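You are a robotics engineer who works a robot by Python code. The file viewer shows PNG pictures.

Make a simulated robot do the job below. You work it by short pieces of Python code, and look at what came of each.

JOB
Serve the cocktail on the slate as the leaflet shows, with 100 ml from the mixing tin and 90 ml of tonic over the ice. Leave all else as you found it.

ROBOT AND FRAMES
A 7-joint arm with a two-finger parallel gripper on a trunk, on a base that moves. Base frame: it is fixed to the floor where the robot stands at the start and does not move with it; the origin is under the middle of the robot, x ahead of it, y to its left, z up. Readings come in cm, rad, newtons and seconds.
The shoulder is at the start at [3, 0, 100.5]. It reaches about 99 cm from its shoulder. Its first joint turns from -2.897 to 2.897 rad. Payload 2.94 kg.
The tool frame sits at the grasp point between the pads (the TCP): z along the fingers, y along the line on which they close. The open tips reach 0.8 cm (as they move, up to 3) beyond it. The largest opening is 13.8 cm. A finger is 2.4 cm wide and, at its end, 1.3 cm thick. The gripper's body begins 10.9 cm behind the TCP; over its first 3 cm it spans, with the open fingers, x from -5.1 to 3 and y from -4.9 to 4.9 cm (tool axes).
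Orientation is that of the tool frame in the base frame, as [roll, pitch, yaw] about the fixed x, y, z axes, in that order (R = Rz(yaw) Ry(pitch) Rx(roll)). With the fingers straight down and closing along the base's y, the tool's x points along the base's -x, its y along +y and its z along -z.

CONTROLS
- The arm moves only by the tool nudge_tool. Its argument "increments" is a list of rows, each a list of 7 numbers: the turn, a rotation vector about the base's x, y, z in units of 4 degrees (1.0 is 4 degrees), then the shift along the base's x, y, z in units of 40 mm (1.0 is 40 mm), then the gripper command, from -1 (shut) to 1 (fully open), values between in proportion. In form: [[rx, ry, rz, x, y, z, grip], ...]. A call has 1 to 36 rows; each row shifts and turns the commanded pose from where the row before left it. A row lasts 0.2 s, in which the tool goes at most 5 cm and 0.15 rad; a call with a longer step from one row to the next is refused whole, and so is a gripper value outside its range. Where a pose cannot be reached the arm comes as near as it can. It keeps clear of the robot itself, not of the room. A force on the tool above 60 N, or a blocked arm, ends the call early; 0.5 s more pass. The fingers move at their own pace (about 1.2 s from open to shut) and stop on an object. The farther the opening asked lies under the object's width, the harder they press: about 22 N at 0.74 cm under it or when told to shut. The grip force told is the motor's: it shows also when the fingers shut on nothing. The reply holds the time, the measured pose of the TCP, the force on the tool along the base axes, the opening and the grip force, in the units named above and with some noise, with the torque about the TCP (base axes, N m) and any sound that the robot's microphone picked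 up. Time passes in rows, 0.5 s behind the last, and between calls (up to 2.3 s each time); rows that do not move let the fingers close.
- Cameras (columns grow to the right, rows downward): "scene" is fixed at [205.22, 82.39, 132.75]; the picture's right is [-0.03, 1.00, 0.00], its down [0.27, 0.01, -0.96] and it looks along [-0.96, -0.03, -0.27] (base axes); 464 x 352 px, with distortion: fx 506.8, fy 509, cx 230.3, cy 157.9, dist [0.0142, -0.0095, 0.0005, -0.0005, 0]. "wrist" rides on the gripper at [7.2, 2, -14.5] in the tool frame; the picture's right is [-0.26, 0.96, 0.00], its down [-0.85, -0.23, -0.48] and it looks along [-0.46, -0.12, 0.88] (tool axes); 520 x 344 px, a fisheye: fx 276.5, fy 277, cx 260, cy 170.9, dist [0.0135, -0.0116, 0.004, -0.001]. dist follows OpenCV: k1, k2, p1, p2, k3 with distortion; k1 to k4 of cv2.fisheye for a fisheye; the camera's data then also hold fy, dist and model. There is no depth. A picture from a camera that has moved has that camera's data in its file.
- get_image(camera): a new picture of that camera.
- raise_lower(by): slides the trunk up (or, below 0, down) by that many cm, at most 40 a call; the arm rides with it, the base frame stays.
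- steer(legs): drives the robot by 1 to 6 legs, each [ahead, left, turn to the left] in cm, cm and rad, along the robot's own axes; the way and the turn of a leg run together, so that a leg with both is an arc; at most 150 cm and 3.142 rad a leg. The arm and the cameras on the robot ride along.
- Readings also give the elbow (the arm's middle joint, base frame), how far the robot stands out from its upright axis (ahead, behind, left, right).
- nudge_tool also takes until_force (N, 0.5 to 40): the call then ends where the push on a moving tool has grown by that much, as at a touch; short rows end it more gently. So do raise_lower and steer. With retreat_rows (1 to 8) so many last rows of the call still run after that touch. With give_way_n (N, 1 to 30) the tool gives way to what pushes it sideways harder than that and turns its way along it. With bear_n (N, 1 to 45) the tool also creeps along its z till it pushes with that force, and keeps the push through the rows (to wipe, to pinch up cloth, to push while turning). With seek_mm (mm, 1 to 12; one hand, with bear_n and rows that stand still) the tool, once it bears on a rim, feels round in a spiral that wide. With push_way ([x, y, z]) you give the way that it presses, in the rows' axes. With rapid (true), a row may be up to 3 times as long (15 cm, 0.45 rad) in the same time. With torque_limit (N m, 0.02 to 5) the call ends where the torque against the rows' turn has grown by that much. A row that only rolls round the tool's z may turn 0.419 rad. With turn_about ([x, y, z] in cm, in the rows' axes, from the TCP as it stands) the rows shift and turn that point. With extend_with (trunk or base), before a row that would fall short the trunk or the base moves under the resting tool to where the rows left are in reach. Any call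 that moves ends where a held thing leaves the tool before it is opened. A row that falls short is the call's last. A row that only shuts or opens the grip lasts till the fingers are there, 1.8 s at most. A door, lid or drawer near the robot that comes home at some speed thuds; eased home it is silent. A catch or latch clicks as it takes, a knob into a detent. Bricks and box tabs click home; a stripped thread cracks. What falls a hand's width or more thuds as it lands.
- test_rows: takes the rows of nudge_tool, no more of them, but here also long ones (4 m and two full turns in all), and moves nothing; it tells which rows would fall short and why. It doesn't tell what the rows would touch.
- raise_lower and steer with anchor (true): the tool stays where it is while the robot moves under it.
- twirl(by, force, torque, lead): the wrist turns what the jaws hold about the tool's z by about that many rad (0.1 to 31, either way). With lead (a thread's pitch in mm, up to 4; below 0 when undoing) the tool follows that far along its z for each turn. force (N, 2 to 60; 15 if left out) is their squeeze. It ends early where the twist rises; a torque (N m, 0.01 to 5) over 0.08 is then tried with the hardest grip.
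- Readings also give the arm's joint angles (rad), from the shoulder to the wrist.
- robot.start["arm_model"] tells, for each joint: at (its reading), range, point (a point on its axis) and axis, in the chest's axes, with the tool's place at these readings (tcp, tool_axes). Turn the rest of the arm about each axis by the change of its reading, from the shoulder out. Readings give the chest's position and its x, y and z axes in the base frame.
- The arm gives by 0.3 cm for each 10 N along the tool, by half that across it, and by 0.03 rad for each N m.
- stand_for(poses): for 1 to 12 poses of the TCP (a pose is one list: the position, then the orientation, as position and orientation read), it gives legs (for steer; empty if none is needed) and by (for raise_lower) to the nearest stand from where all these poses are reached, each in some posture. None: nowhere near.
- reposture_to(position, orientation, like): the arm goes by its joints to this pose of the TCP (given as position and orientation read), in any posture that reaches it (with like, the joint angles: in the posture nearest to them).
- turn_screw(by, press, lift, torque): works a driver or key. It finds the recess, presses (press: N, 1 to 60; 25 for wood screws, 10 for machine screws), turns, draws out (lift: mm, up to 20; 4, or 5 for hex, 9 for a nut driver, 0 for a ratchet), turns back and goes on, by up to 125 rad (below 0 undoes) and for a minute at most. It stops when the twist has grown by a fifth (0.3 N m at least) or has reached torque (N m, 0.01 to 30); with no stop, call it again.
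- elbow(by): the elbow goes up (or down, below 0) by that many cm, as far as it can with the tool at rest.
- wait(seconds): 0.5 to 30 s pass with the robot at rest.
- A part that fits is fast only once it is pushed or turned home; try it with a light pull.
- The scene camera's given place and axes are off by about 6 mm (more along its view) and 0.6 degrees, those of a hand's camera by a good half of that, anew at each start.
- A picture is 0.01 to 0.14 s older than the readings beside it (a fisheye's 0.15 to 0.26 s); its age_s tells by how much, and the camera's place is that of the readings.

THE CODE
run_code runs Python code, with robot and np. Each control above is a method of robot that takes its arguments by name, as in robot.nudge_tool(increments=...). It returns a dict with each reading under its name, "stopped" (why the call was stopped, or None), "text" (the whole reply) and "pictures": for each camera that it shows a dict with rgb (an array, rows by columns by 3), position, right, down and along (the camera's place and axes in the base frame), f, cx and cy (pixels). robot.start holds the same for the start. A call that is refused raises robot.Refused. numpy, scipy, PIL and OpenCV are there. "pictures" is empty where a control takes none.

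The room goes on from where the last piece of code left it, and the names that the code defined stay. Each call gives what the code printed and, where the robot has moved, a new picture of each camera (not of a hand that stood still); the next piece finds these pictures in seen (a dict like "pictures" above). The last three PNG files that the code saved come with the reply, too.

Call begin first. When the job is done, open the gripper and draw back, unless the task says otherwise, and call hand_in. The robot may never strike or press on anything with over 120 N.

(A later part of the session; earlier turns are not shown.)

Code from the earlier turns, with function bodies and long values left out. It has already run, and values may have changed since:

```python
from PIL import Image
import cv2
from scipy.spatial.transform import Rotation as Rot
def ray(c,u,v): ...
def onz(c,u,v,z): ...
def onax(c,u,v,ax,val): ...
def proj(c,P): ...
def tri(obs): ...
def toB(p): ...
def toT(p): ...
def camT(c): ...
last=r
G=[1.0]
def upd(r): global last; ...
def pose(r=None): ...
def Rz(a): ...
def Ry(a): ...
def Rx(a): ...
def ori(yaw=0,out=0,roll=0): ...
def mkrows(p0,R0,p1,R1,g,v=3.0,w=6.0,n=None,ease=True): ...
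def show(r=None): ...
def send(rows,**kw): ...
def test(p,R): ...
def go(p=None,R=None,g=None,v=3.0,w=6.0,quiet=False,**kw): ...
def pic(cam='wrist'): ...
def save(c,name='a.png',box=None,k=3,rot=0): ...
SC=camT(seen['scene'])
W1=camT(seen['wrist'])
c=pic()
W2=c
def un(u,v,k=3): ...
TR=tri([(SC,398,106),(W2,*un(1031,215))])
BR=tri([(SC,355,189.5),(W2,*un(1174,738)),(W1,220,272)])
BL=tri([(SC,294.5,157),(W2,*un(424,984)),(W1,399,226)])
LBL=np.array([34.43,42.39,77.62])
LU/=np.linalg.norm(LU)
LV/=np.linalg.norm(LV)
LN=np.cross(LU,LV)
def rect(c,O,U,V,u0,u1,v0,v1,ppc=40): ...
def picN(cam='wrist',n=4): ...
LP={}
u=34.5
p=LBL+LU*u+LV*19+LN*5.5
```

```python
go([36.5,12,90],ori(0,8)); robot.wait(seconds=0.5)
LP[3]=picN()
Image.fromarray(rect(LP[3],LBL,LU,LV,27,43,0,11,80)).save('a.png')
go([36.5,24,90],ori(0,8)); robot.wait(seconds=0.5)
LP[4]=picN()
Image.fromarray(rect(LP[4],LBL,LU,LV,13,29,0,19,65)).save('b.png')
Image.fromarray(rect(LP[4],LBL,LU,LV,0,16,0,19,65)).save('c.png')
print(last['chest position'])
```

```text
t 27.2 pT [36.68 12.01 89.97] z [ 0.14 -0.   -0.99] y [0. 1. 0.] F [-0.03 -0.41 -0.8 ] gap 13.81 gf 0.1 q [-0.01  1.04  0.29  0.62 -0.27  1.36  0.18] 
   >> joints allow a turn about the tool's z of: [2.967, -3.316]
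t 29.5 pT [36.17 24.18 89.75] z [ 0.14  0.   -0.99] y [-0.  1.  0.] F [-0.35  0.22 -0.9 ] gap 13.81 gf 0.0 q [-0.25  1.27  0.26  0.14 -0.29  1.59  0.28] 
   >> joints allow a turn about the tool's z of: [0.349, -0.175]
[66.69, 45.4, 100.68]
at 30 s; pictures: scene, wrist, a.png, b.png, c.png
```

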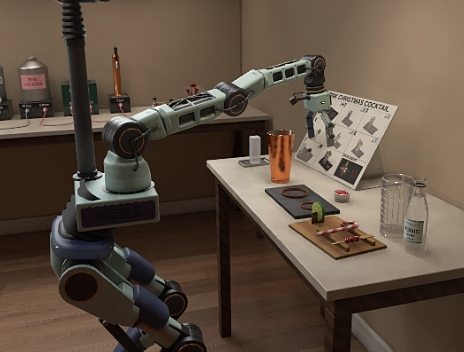

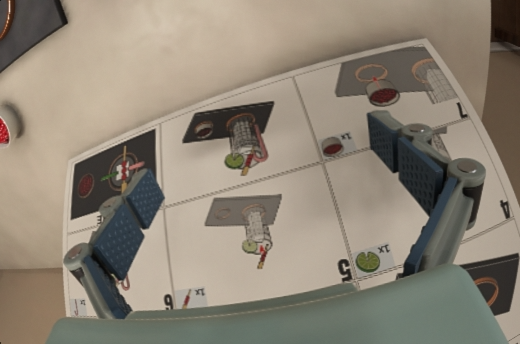

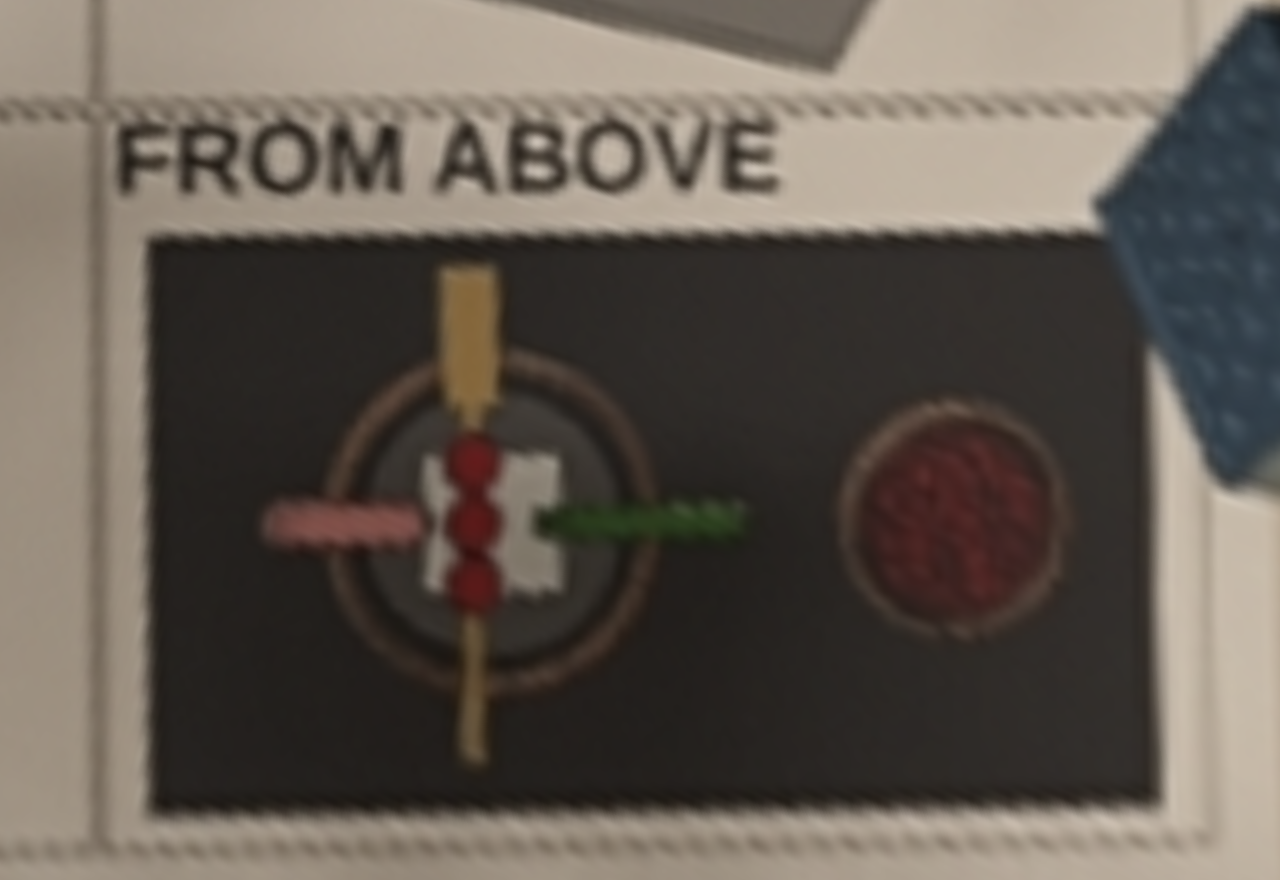

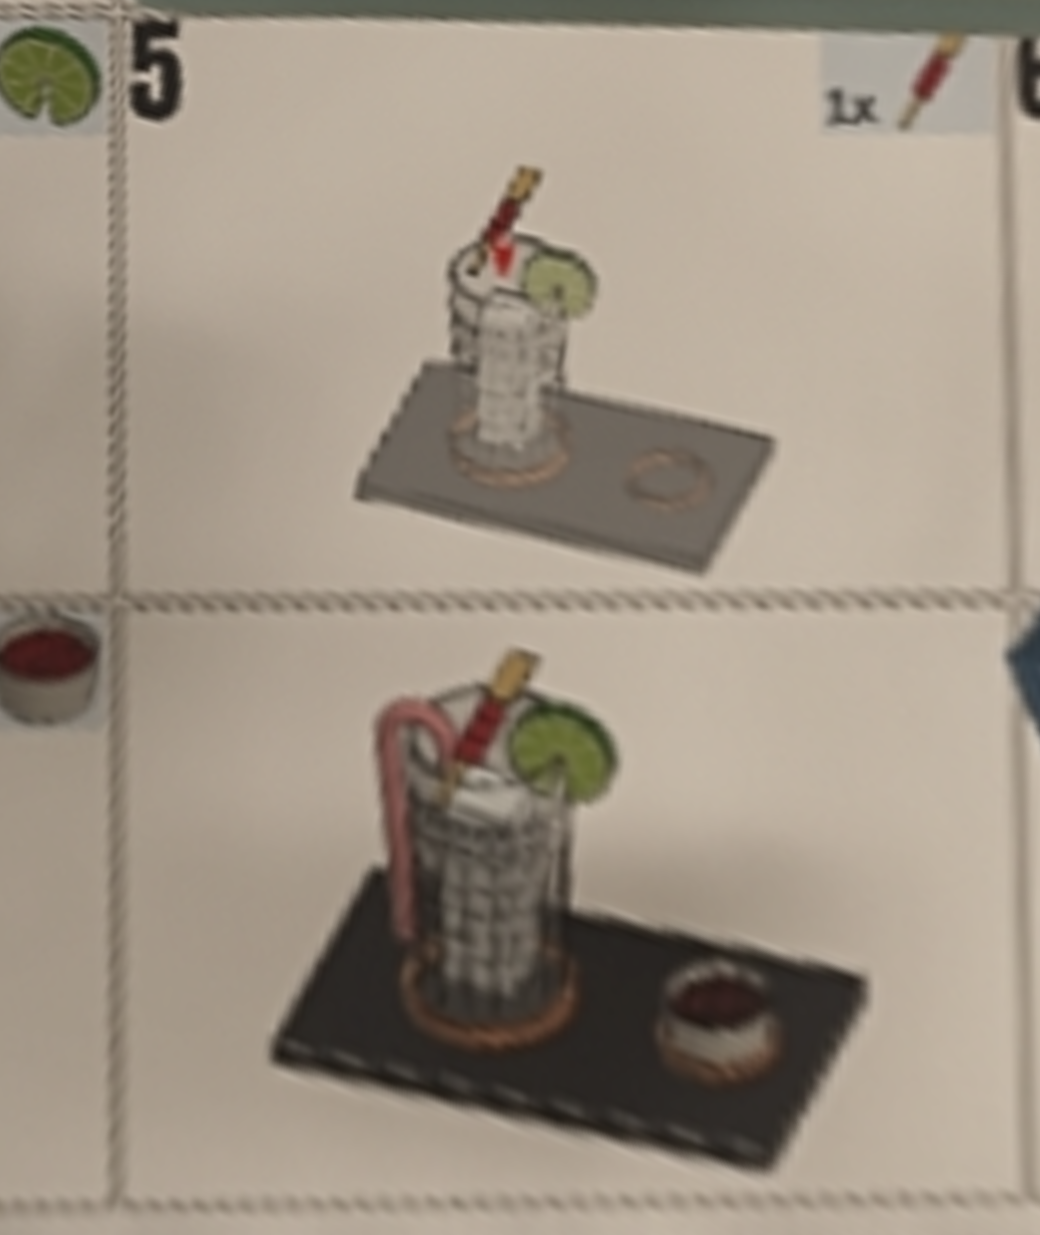

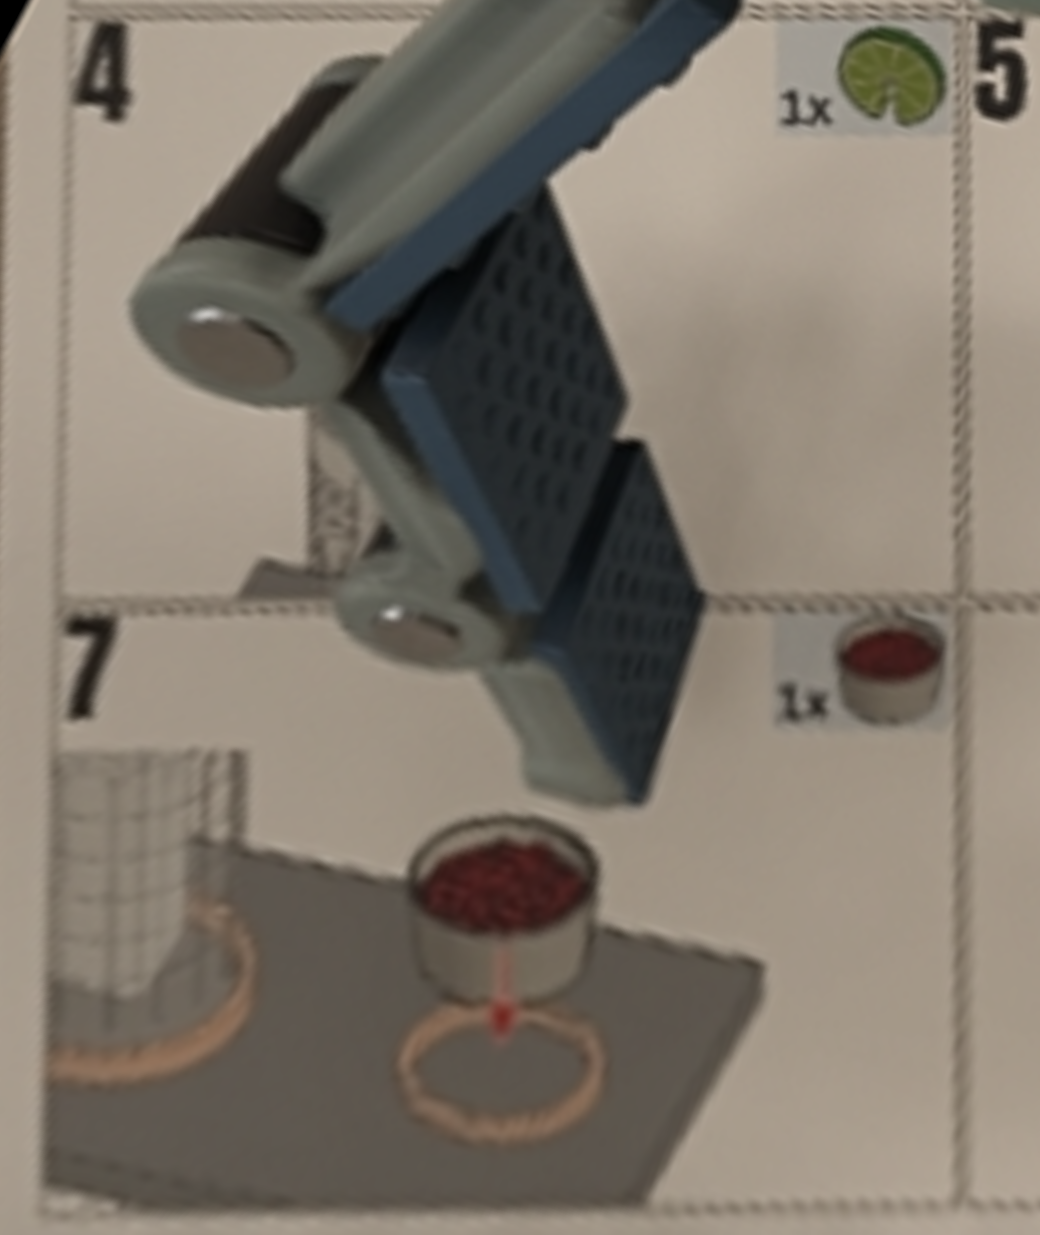

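```python
go([25,20,106],ori(0,0))
V={}
def look(name,p,R,**kw):
    go(p,R,**kw); robot.wait(seconds=0.5); V[name]=picN(n=3); return V[name]
look('ice1',[12,40,103],ori(0,-10));save(V['ice1'],'a.png',rot=180)
look('slate1',[15,-3,100],ori(0,-20));save(V['slate1'],'b.png',rot=180)
look('board1',[15,-33,105],ori(0,-15));save(V['board1'],'c.png',rot=180)
```

```text
t 32.3 pT [ 25.35  19.89 106.3 ] z [ 0. -0. -1.] y [ 0.  1. -0.] F [ 0.38 -0.44  1.2 ] gap 13.81 gf 0.0 q [-0.15  0.79  0.26  0.6  -0.2   1.76  0.3 ] 
   >> joints allow a turn about the tool's z of: [2.793, -3.491]
t 35.0 pT [ 11.86  40.1  103.01] z [-0.18 -0.   -0.98] y [ 0.01  1.   -0.  ] F [-0.38  0.13 -0.1 ] gap 13.81 gf 0.0 q [-0.45  0.77  0.36  0.76 -0.13  1.78  0.71] 
   >> joints allow a turn about the tool's z of: [2.443, -4.014]
t 39.3 pT [14.98 -3.17 99.89] z [-0.34  0.   -0.94] y [-0.  1.  0.] F [-0.22  0.92  0.  ] gap 13.81 gf 0.0 q [ 0.26  0.65  0.2   1.06 -0.15  1.78 -0.09] 
   >> joints allow a turn about the tool's z of: [3.316, -3.316]
t 42.2 pT [ 15.05 -23.85 103.4 ] z [-0.28 -0.   -0.96] y [-0.  1. -0.] F [ 0.63 -0.   -0.3 ] gap 13.81 gf 0.0 q [ 0.43  0.92 -0.17  0.47 -0.02  2.   -0.56] 
   >> out of reach, approached as far as the arm can: row 9 (row 9: joint 6 at its end (1 is at the shoulder); short by 1.1 cm and 0.0 rad)
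   >> joints allow a turn about the tool's z of: [3.665, -2.443]
at 43 s; pictures: scene, wrist, a.png, b.png, c.png
```

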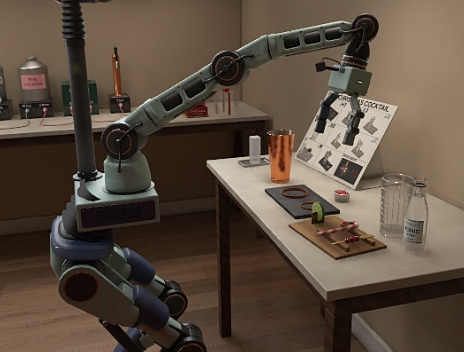

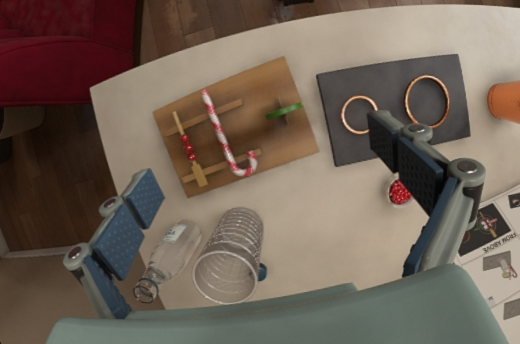

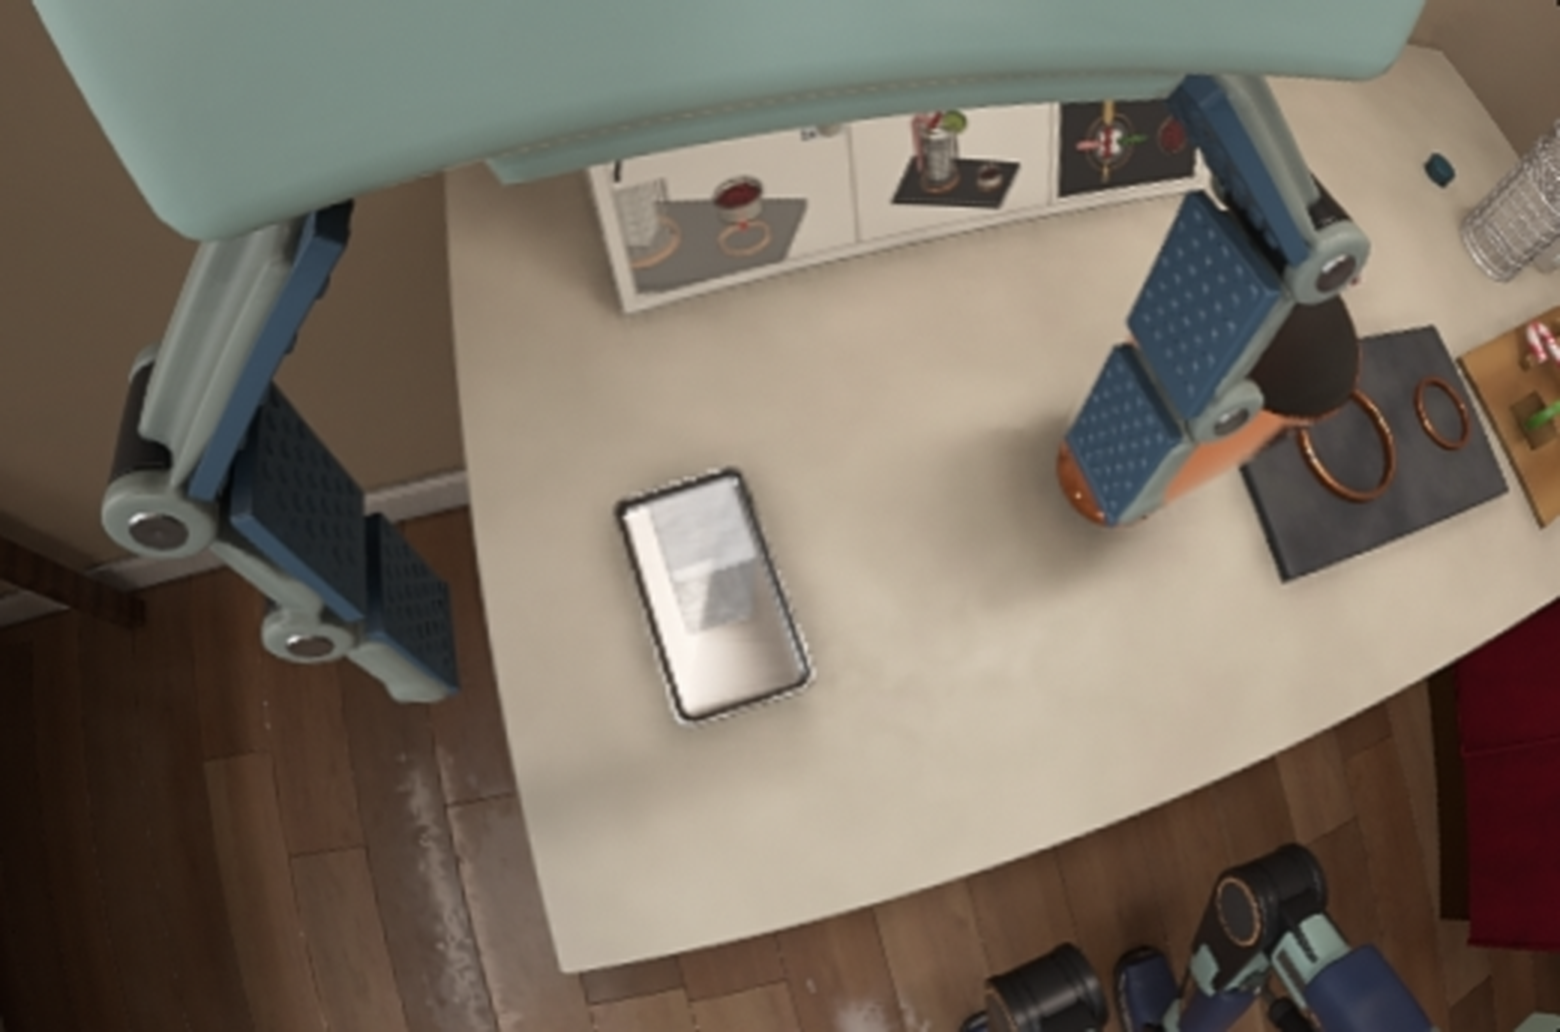

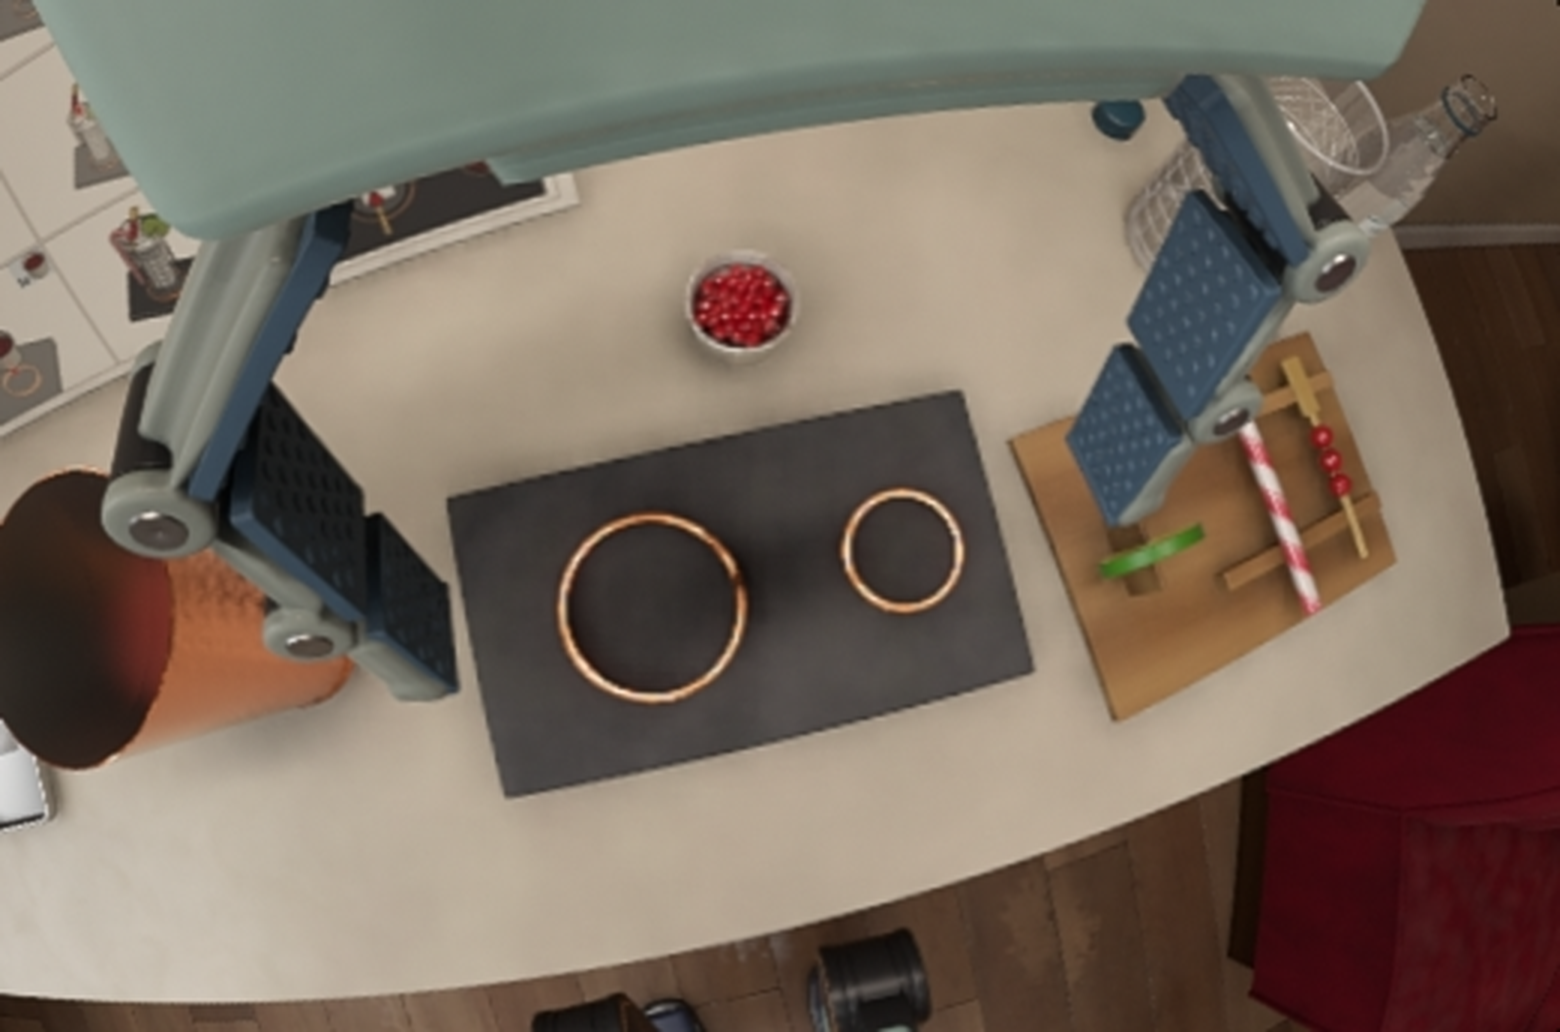

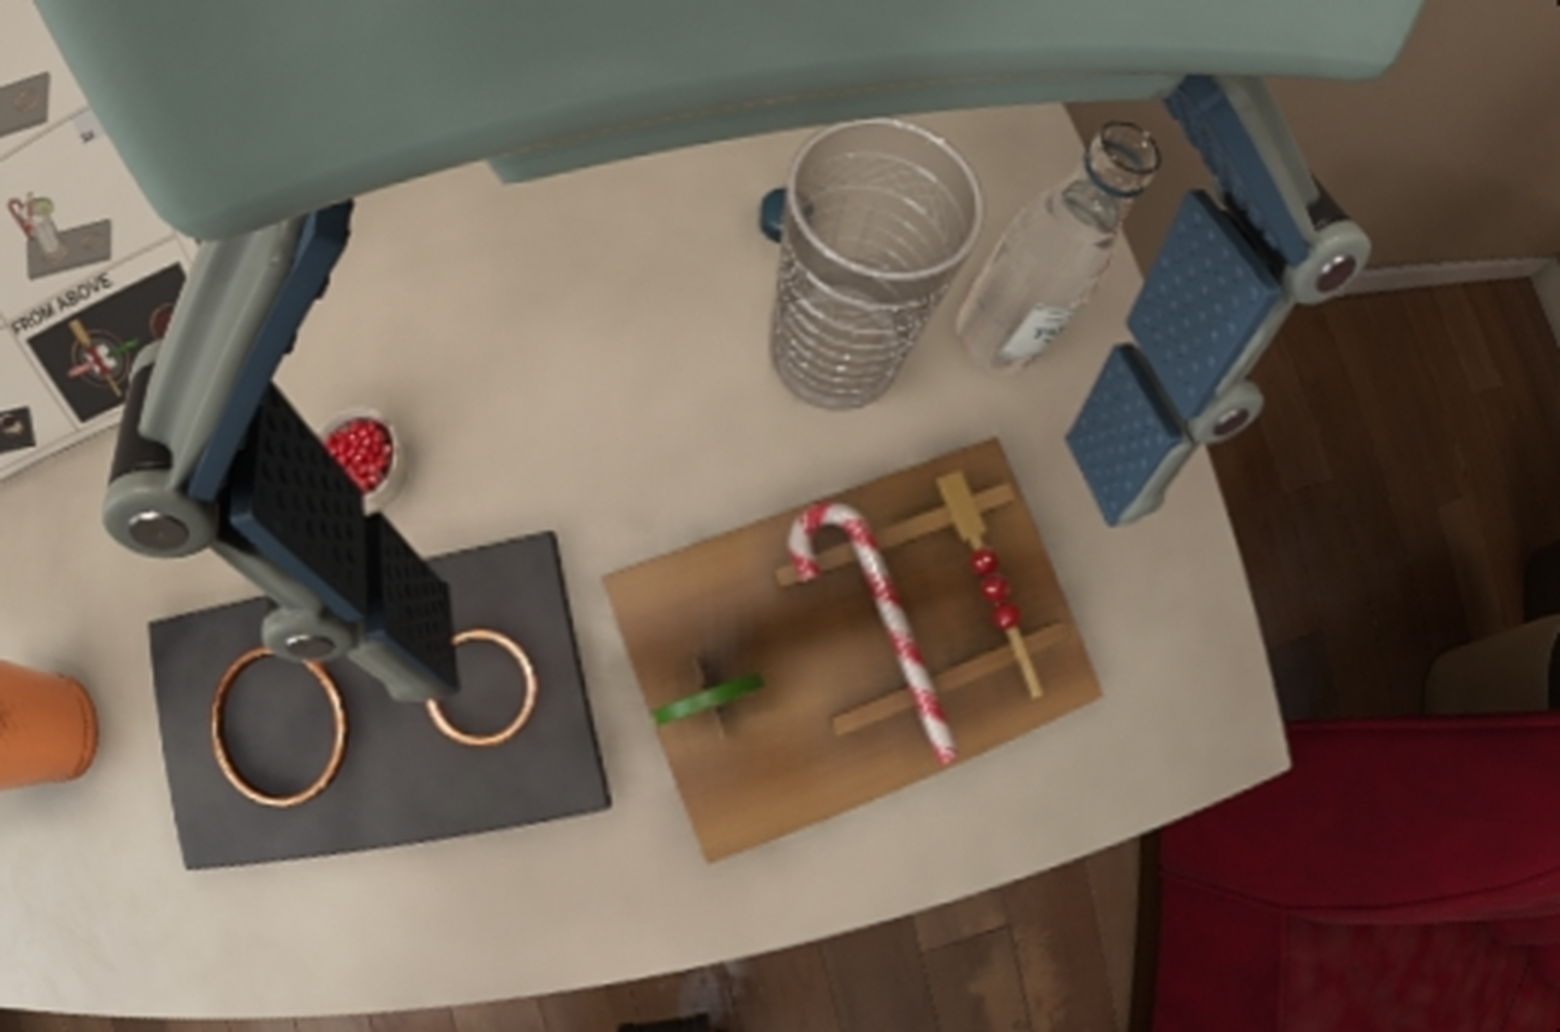

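```python
look('s0',[13,-8,96],ori(0,0));save(V['s0'],'a.png',k=2,rot=180)
look('s1',[16,-10,98],ori(-75,0));
look('s2',[20,-7,100],ori(-150,0));save(V['s2'],'b.png',k=2,rot=180)
go([16,-8,100],ori(-30,0),w=8)
look('s3',[16,-6,98],ori(80,0));save(V['s3'],'c.png',k=2,rot=180)
look('s4',[12,-10,92],ori(20,25));
```

```text
t 44.8 pT [12.82 -7.96 95.86] z [ 0.  0. -1.] y [-0.  1.  0.] F [-0.67 -0.41 -0.2 ] gap 13.81 gf 0.0 q [ 0.2   0.36 -0.11  1.6   0.04  1.19 -0.31] 
   >> joints allow a turn about the tool's z of: [4.014, -3.491]
t 48.7 pT [ 16.   -10.02  98.  ] z [-0.    0.01 -1.  ] y [ 0.97  0.25 -0.  ] F [-0.29 -0.22 -0.5 ] gap 13.81 gf 0.1 q [ 0.07  0.46 -0.34  1.41  0.16  1.3   0.9 ] 
   >> joints allow a turn about the tool's z of: [2.618, -4.189]
t 52.4 pT [19.93 -6.97 99.93] z [-0. -0. -1.] y [ 0.5  -0.87  0.  ] F [ 0.86  0.34 -0.6 ] gap 13.81 gf 0.1 q [-0.12  0.58 -0.57  1.22  0.3   1.42  2.2 ] 
   >> joints allow a turn about the tool's z of: [0.873, -5.585]
t 56.8 pT [ 16.11  -8.03 100.06] z [ 0.01  0.   -1.  ] y [0.5  0.87 0.01] F [ 0.22 -0.29 -0.2 ] gap 13.81 gf 0.0 q [ 0.14  0.42 -0.18  1.39  0.08  1.33  0.2 ] 
   >> joints allow a turn about the tool's z of: [3.491, -3.491]
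t 61.2 pT [15.89 -6.11 97.91] z [ 0. -0. -1.] y [-0.99  0.17 -0.  ] F [ 0.6   0.22 -0.4 ] gap 13.81 gf 0.1 q [ 0.34  0.41  0.16  1.46 -0.07  1.27 -1.58] 
   >> joints allow a turn about the tool's z of: [5.411, -1.571]
t 64.5 pT [12.16 -9.77 91.98] z [ 0.41  0.15 -0.9 ] y [-0.34  0.94  0.  ] F [-0.82 -0.25  0.  ] gap 13.81 gf 0.0 q [ 0.56  0.21  0.07  2.01  0.51  0.68 -1.2 ] 
   >> joints allow a turn about the tool's z of: [4.363, -1.92]
at 65 s; pictures: scene, wrist, a.png, b.png, c.png
```

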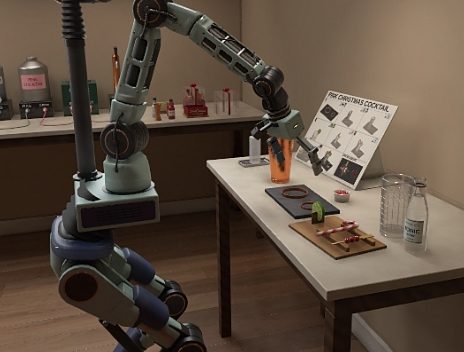

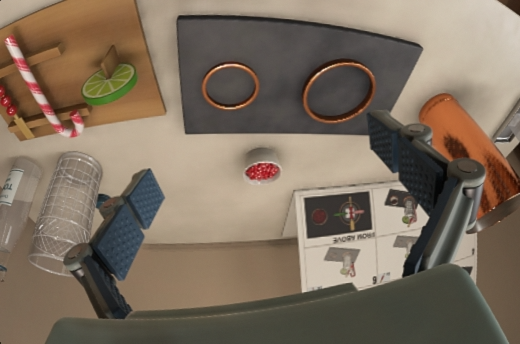

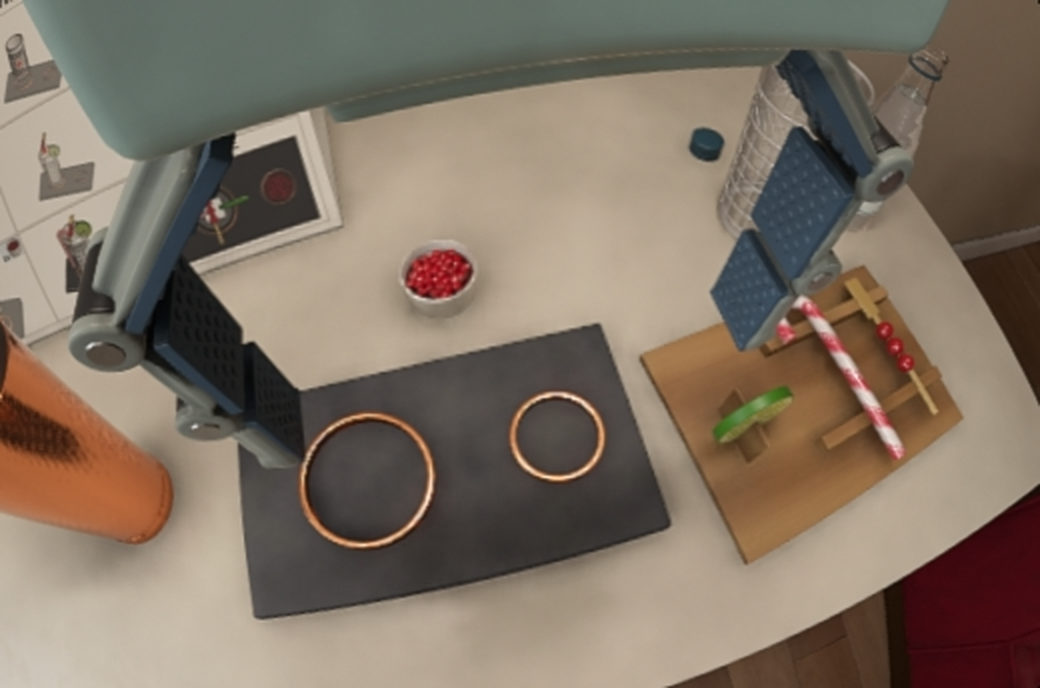

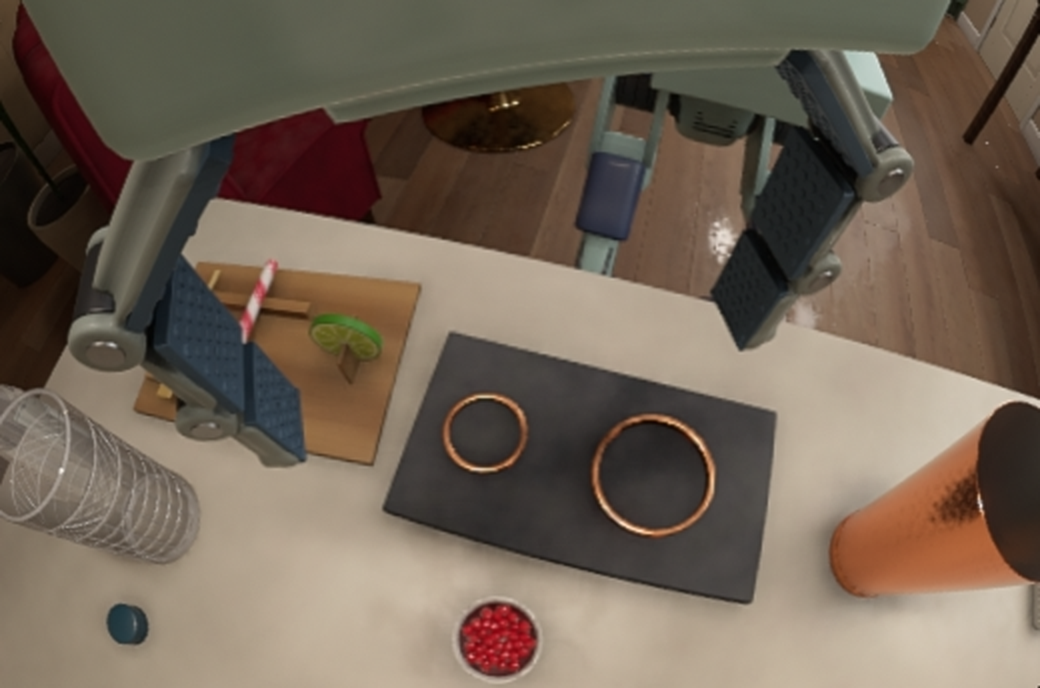

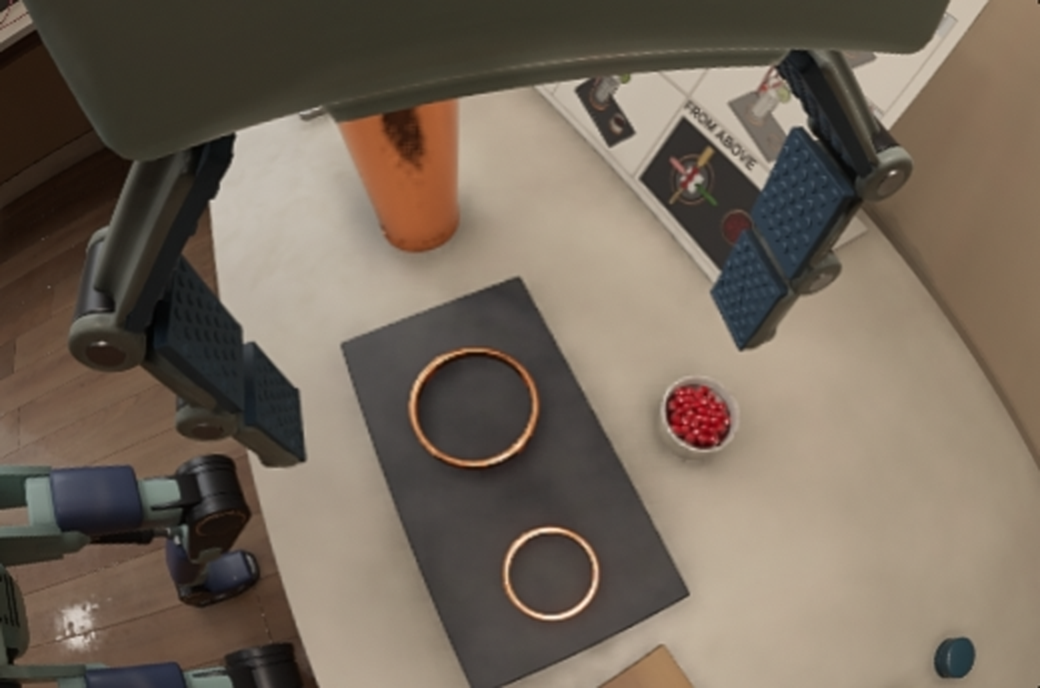

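```python
from scipy.optimize import least_squares
from scipy.ndimage import map_coordinates, gaussian_filter1d
from scipy.spatial import ConvexHull
GM=np.zeros((344,520),np.uint8)
for poly in ([(0,344),(40,318),(78,312),(58,255),(100,198),(148,162),(170,198),(128,280),(136,306),(355,278),(402,272),(412,215),(366,152),(364,106),(430,118),(490,162),(480,230),(462,262),(520,344)],):
    cv2.fillPoly(GM,[np.array(poly,np.int32)],1)
GM=cv2.dilate(GM,np.ones((7,7),np.uint8))
def corr(c,d):
    c2=dict(c);M=np.stack([c['right'],c['down'],c['along']],1)
    c2['position']=c['position']+M@d[:3]
    M2=M@Rot.from_rotvec(np.radians(d[3:6])).as_matrix()
    c2['right'],c2['down'],c2['along']=M2.T
    return c2
def samp(img,px): return map_coordinates(img,[px[...,1],px[...,0]],order=3,mode='nearest')
def okmask(c,px,m=6):
    h,w=c['rgb'].shape[:2]
    ok=(px[:,0]>m)&(px[:,0]<w-m)&(px[:,1]>m)&(px[:,1]<h-m)
    if c['model']=='fisheye':
        q=np.clip(px.round().astype(int),0,[w-1,h-1]); ok&=GM[q[:,1],q[:,0]]==0
    return ok
def slate_pts(x,c,ids=None):
    cx,cy,yaw,L,Wd,zt,th=x[:7]; R=Rz(yaw); pts=[];tan=[];zs=[]
    cor=[np.array([a*Wd/2,b*L/2,0]) for a,b in((-1,-1),(1,-1),(1,1),(-1,1))]
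    for i in range(4):
        a=R@cor[i]+[cx,cy,zt];b=R@cor[(i+1)%4]+[cx,cy,zt];t=(b-a)/np.linalg.norm(b-a);n=np.array([t[1],-t[0],0])
        vis=(c['position']-a)@n>0
        for k in np.linspace(.1,.9,12):
            pts.append(a+(b-a)*k-[0,0,th*vis]);tan.append(t)
    return np.array(pts),np.array(tan)
def circ(cx,cy,z,r,n=36):
    a=np.linspace(0,2*np.pi,n,endpoint=False)
    return np.stack([cx+r*np.cos(a),cy+r*np.sin(a),z+0*a],1),np.stack([-np.sin(a),np.cos(a),0*a],1)
def nrm(c,P,T):
    p=proj(c,P);q=proj(c,P+T*0.05)-p;q/=np.linalg.norm(q,axis=1)[:,None]
    return p,np.stack([q[:,1],-q[:,0]],1)
def find_edge(c,P,T,rng=4,chan=None):
    p,n=nrm(c,P,T);ts=np.arange(-rng,rng+.01,.1)
    g=c['rgb'].astype(float).mean(2) if chan is None else chan
    pr=samp(g,p[:,None]+n[:,None]*ts[None,:,None]);d=np.abs(gaussian_filter1d(pr,5,axis=1,order=1))
    k=d.argmax(1);return p+n*ts[k][:,None],n,okmask(c,p)&(k>2)&(k<len(ts)-3),d.max(1)*10
def find_ring(c,P,T,rng=6):
    p,n=nrm(c,P,T);ts=np.arange(-rng,rng+.01,.1);im=c['rgb'].astype(float)
    g=np.clip((im[...,0]-im[...,2]-8)/25,0,1)
    pr=np.clip(samp(g,p[:,None]+n[:,None]*ts[None,:,None]),0,1);w=pr.sum(1)
    t=(pr*ts).sum(1)/(w+1e-9);return p+n*t[:,None],n,okmask(c,p)&(w>10),w
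views=[V[k] for k in('slate1','board1','s0','s1','s2','s3','s4','ice1')]
print(tri([(V['s0'],*un(368,480,2)),(V['s2'],*un(654,474,2)),(V['s3'],*un(474,407,2))]),tri([(V['s0'],*un(558,436,2)),(V['s2'],*un(485,433,2)),(V['s3'],*un(551,573,2))]))
print(tri([(V['s0'],*un(600,324,2)),(V['s2'],*un(384,510,2)),(V['s3'],*un(689,594,2))]),tri([(V['s0'],*un(256,618,2)),(V['s2'],*un(776,412,2)),(V['s3'],*un(342,345,2))]),tri([(V['s0'],*un(670,525,2)),(V['s2'],*un(450,333,2))]))
```

```text
(array([15.87,  0.77, 78.52]), [0.28, 0.45, 0.32]) (array([ 15.73, -11.1 ,  78.32]), [0.27, 0.41, 0.3])
(array([ 22.8 , -16.31,  77.84]), [0.3, 0.48, 0.34]) (array([ 8.89,  9.67, 77.75]), [0.19, 0.42, 0.37]) (array([  8.39, -15.97,  77.81]), [0.29, 0.29])
at 65 s; pictures: none, as the robot has not moved
```

```python
x=np.array([15.8,-3.3,-0.5,26,14,77.8,0.8, 15.87,0.77,4.1, 15.73,-11.1,2.75,78.4, 0,0,0,0,0,0.])
for it,rng in enumerate((7,4,3,3)):
    D=[]
    for c0 in views:
        c=corr(c0,x[14:20])
        q,n,ok,w=find_edge(c,*slate_pts(x,c),rng=rng); ok&=w>15
        r1=find_ring(c,*circ(x[7],x[8],x[13],x[9]),rng=rng+3);r2=find_ring(c,*circ(x[10],x[11],x[13],x[12]),rng=rng+3)
        D.append(((q,n,ok),r1[:3],r2[:3]))
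    def res(x,split=False):
        out=[]
        for c0,d in zip(views,D):
            c=corr(c0,x[14:20]);o=[]
            for P,(q,n,ok) in zip((slate_pts(x,c)[0],circ(x[7],x[8],x[13],x[9])[0],circ(x[10],x[11],x[13],x[12])[0]),d):
                o.append((((proj(c,P)-q)*n).sum(1))[ok])
            out.append(np.concatenate(o))
        if split:return out
        return np.concatenate(out+[x[14:17]/0.3,x[17:20]/0.35])
    x=least_squares(res,x,loss='soft_l1',f_scale=0.4).x
    print(x,[round(float(np.median(np.abs(o))),2) for o in res(x,True)])
XS=x.copy();DW=x[14:20].copy()
```

```text
[ 15.82  -3.42  -0.82  24.9   13.96  79.25   0.87  15.92   0.64   3.91  15.7  -10.86   2.56  79.83   0.24   0.13   0.13  -0.27   0.02  -0.03] [0.2, 0.29, 0.51, 0.33, 0.19, 0.24, 0.25, 1.37]
[ 15.83  -3.41  -0.75  24.9   13.94  79.27   0.9   15.9    0.62   3.91  15.71 -10.87   2.58  79.94   0.2    0.2    0.16  -0.19   0.11  -0.06] [0.22, 0.29, 0.53, 0.28, 0.17, 0.33, 0.19, 0.31]
[ 15.83  -3.41  -0.74  24.9   13.94  79.27   0.89  15.9    0.62   3.91  15.71 -10.87   2.59  79.95   0.2    0.22   0.15  -0.16   0.11  -0.06] [0.22, 0.27, 0.51, 0.3, 0.19, 0.29, 0.2, 0.3]
[ 15.83  -3.41  -0.75  24.89  13.94  79.28   0.89  15.9    0.62   3.91  15.72 -10.87   2.59  79.95   0.2    0.22   0.16  -0.16   0.11  -0.06] [0.21, 0.28, 0.51, 0.3, 0.19, 0.29, 0.2, 0.3]
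at 65 s; pictures: none, as the robot has not moved
```

```python
go([4.5,-3,90],ori(0,0))
go([4.5,-3,83],ori(0,0))
r=go([4.5,-3,76],ori(0,0),v=0.3,until_force=3)
robot.wait(seconds=0.5)
V['t0']=picN(n=2);save(V['t0'],'a.png',rot=180)
r=upd(robot.wait(seconds=1));show()
```

```text
t 66.8 pT [ 4.56 -3.09 90.09] z [-0.01 -0.   -1.  ] y [ 0.  1. -0.] F [-0.29 -0.22  0.1 ] gap 13.81 gf 0.0 q [ 0.22  0.19 -0.    2.02 -0.01  0.94 -0.21] 
   >> joints allow a turn about the tool's z of: [3.316, -2.793]
t 68.2 pT [ 4.43 -3.09 82.97] z [-0.  0. -1.] y [-0.  1.  0.] F [-0.29 -0.22  0.6 ] gap 13.81 gf 0.0 q [ 0.22  0.31  0.    2.1   0.01  0.74 -0.23] 
   >> joints allow a turn about the tool's z of: [4.189, -3.665]
t 72.1 pT [ 4.48 -3.16 78.83] z [-0.  0. -1.] y [-0.  1.  0.] F [ 0.32 -0.    0.3 ] gap 13.81 gf 0.1 q [ 0.22  0.39 -0.    2.13  0.01  0.62 -0.23] STOP:stopped in row 17: the force on the tool changed by as much as was asked; the commanded pose now lies on the row's line, as far along as the tool got
   >> joints allow a turn about the tool's z of: [4.189, -3.665]
   >> stopped in row 17: the force on the tool changed by as much as was asked; the commanded pose now lies on the row's line, as far along as the tool got
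t 73.6 pT [ 4.25 -3.06 78.86] z [-0.  0. -1.] y [-0.  1.  0.] F [ 0.13  0.38 -0.5 ] gap 13.81 gf 0.1 q [ 0.22  0.39 -0.    2.13  0.01  0.62 -0.23] 
   >> mean force: [-0.08, -0.35, 0.14]
at 74 s; pictures: scene, wrist, a.png
```

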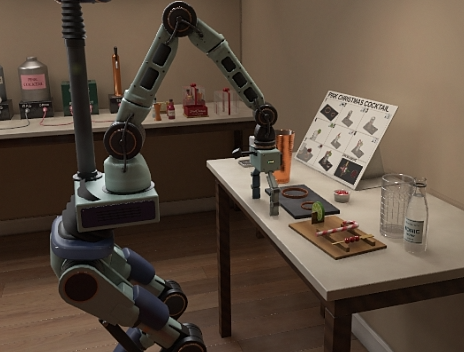

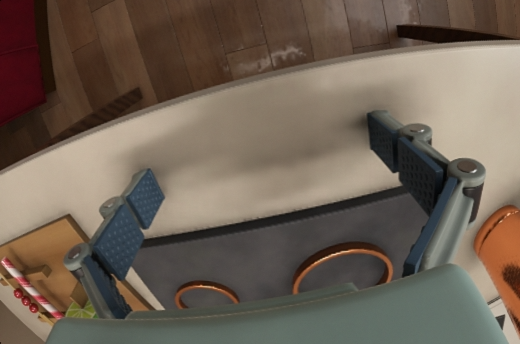

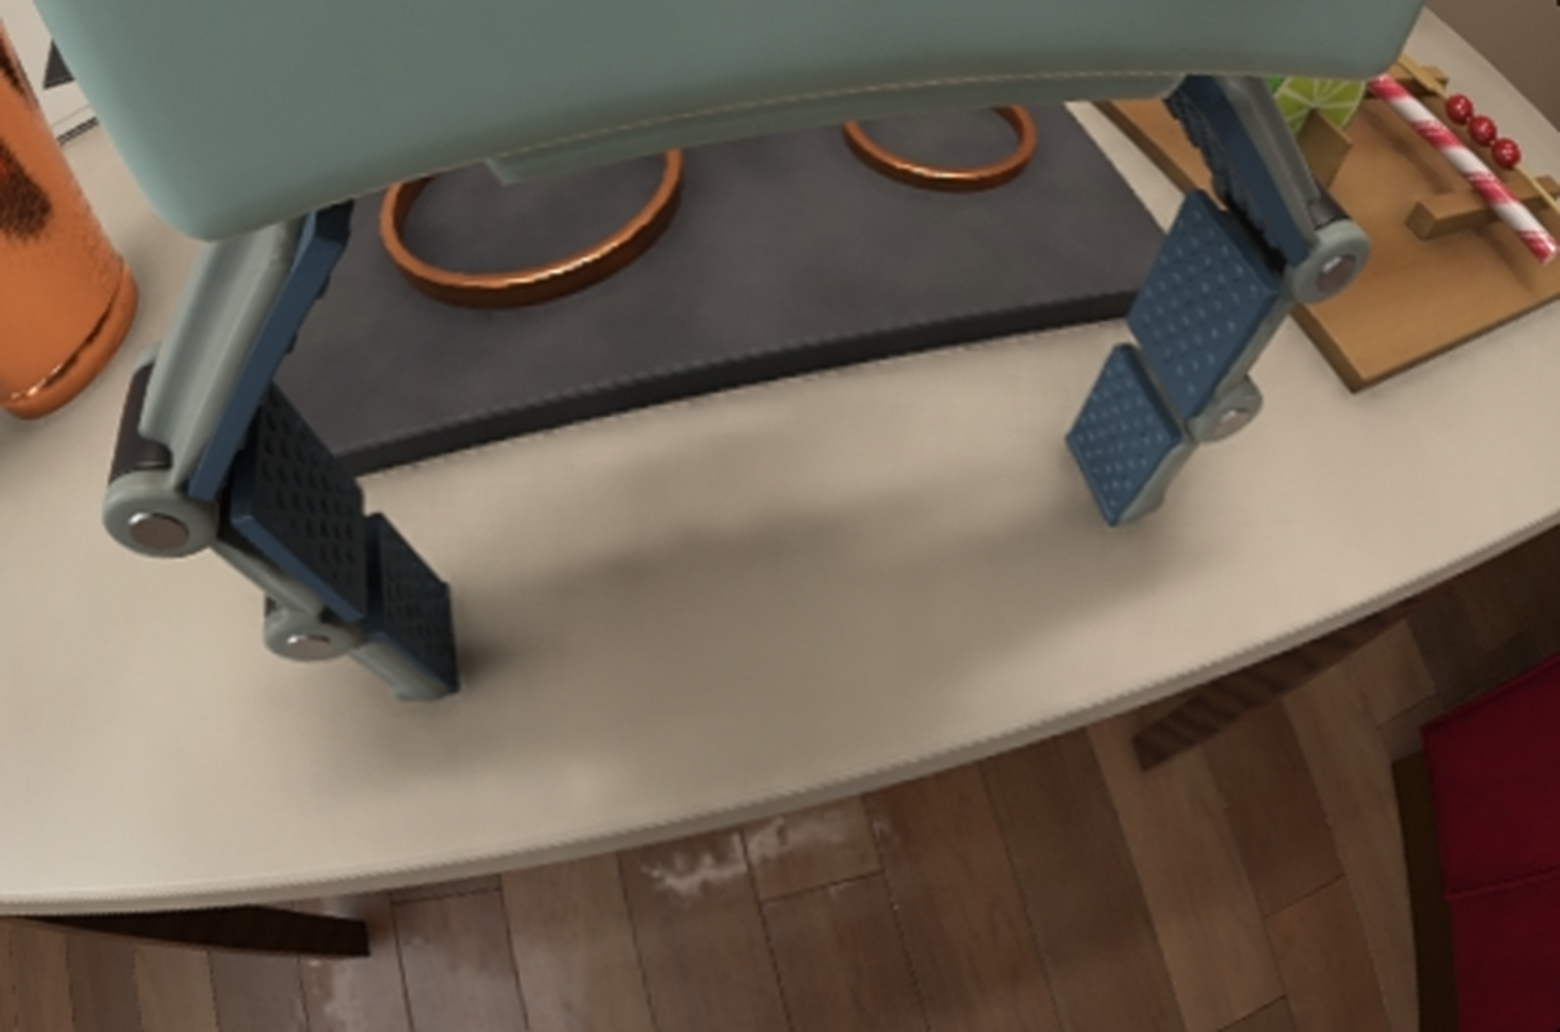

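```python
def grip(g,n=1,quiet=False):
    G[0]=g; r=send([[0,0,0,0,0,0,g]]*n)
    if not quiet: show(r)
    return r
def gcmd(gap): return gap/13.8*2-1
TIP={}
for gap in (10,7,3.5,0):
    go([4.5,-3,83.5],ori(0,0),quiet=True)
    grip(gcmd(gap),2,quiet=True)
    r=go([4.5,-3,78],ori(0,0),v=0.2,until_force=3)
    TIP[gap]=(r['finger_gap'],pose()[0][2])
    V['t%g'%gap]=picN(n=2)
print(TIP)
go([4.5,-3,86],ori(0,0),quiet=True)
for i in range(12):
    r=upd(robot.wait(seconds=0.5));print(r['time'],pose()[0],toT(r['chest position']),r['mean force'],r['torque'],np.array(r['orientation']))
save(V['t0'],'a.png',k=2,rot=180);save(V['t3.5'],'b.png',k=2,rot=180)
```

```text
t 80.0 pT [ 4.41 -3.03 80.25] z [-0.  0. -1.] y [-0.  1.  0.] F [0.19 1.2  1.  ] gap 10.02 gf 0.0 q [ 0.22  0.36 -0.    2.12  0.    0.66 -0.23] STOP:stopped in row 19: the force on the tool changed by as much as was asked; the commanded pose now lies on the row's line, as far along as the tool got
   >> joints allow a turn about the tool's z of: [4.189, -3.665]
   >> stopped in row 19: the force on the tool changed by as much as was asked; the commanded pose now lies on the row's line, as far along as the tool got
t 86.0 pT [ 4.53 -2.92 80.75] z [ 0.  0. -1.] y [-0.  1.  0.] F [0.  0.  0.2] gap 7.0 gf 0.1 q [ 0.22  0.35 -0.    2.11  0.    0.68 -0.22] STOP:stopped in row 17: the force on the tool changed by as much as was asked; the commanded pose now lies on the row's line, as far along as the tool got
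   >> joints allow a turn about the tool's z of: [4.189, -3.665]
   >> stopped in row 17: the force on the tool changed by as much as was asked; the commanded pose now lies on the row's line, as far along as the tool got
t 91.2 pT [ 4.5  -2.96 81.04] z [ 0. -0. -1.] y [-0.  1. -0.] F [-0.06 -0.19  1.2 ] gap 3.47 gf 0.0 q [ 0.21  0.35 -0.01  2.11 -0.    0.68 -0.22] STOP:stopped in row 16: the force on the tool changed by as much as was asked; the commanded pose now lies on the row's line, as far along as the tool got
   >> joints allow a turn about the tool's z of: [4.189, -3.665]
   >> stopped in row 16: the force on the tool changed by as much as was asked; the commanded pose now lies on the row's line, as far along as the tool got
t 96.6 pT [ 4.48 -2.92 80.58] z [ 0.    0.01 -1.  ] y [-0.    1.    0.01] F [ 0.5  -0.38  1.1 ] gap 0.0 gf 18.1 q [ 0.22  0.35 -0.    2.12  0.01  0.67 -0.23] STOP:stopped in row 17: the force on the tool changed by as much as was asked; the commanded pose now lies on the row's line, as far along as the tool got
   >> joints allow a turn about the tool's z of: [4.189, -3.665]
   >> stopped in row 17: the force on the tool changed by as much as was asked; the commanded pose now lies on the row's line, as far along as the tool got
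{10: (10.02, np.float64(80.25)), 7: (7.0, np.float64(80.75)), 3.5: (3.47, np.float64(81.04)), 0: (0.0, np.float64(80.58))}
98.3 [ 4.56 -3.03 86.12] [-37.8    5.72 100.54] [-0.08, 0.09, 0.07] [0.04, 0.02, 0.0] [-3.14  0.   -1.24]
98.8 [ 4.56 -3.03 86.12] [-37.8    5.72 100.54] [-0.19, -0.31, -0.29] [-0.04, -0.03, -0.01] [-3.14  0.   -1.24]
99.3 [ 4.56 -3.03 86.12] [-37.8    5.72 100.54] [-0.18, 0.29, 0.35] [0.03, 0.03, -0.03] [-3.14  0.   -1.24]
99.8 [ 4.56 -3.03 86.12] [-37.8    5.72 100.54] [0.01, 0.09, -0.1] [0.01, 0.02, -0.02] [-3.14  0.   -1.24]
100.3 [ 4.56 -3.03 86.12] [-37.8    5.72 100.54] [0.21, -0.16, 0.06] [-0.03, -0.02, -0.03] [-3.14  0.   -1.24]
100.8 [ 4.56 -3.03 86.12] [-37.8    5.72 100.54] [0.19, 0.41, 0.52] [0.01, 0.0, -0.01] [-3.14  0.   -1.24]
101.3 [ 4.56 -3.03 86.12] [-37.8    5.72 100.54] [-0.39, 0.2, -0.18] [-0.01, -0.01, -0.02] [-3.14  0.   -1.24]
101.8 [ 4.56 -3.03 86.12] [-37.8    5.72 100.54] [-0.63, 0.0, 0.24] [-0.01, -0.01, 0.0] [-3.14  0.   -1.24]
102.3 [ 4.56 -3.03 86.12] [-37.8    5.72 100.54] [-0.04, -0.06, -0.08] [0.04, -0.02, 0.02] [-3.14  0.   -1.24]
102.9 [ 4.56 -3.03 86.12] [-37.8    5.72 100.54] [0.15, -0.17, 0.24] [0.01, 0.03, -0.03] [-3.14  0.   -1.24]
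103.4 [ 4.56 -3.03 86.12] [-37.8    5.72 100.54] [0.62, -0.1, 0.0] [0.03, 0.01, -0.02] [-3.14  0.   -1.24]
103.9 [ 4.56 -3.03 86.12] [-37.8    5.72 100.54] [-0.1, -0.11, 0.41] [0.0, 0.0, -0.03] [-3.14  0.   -1.24]
at 104 s; pictures: scene, wrist, a.png, b.png
```

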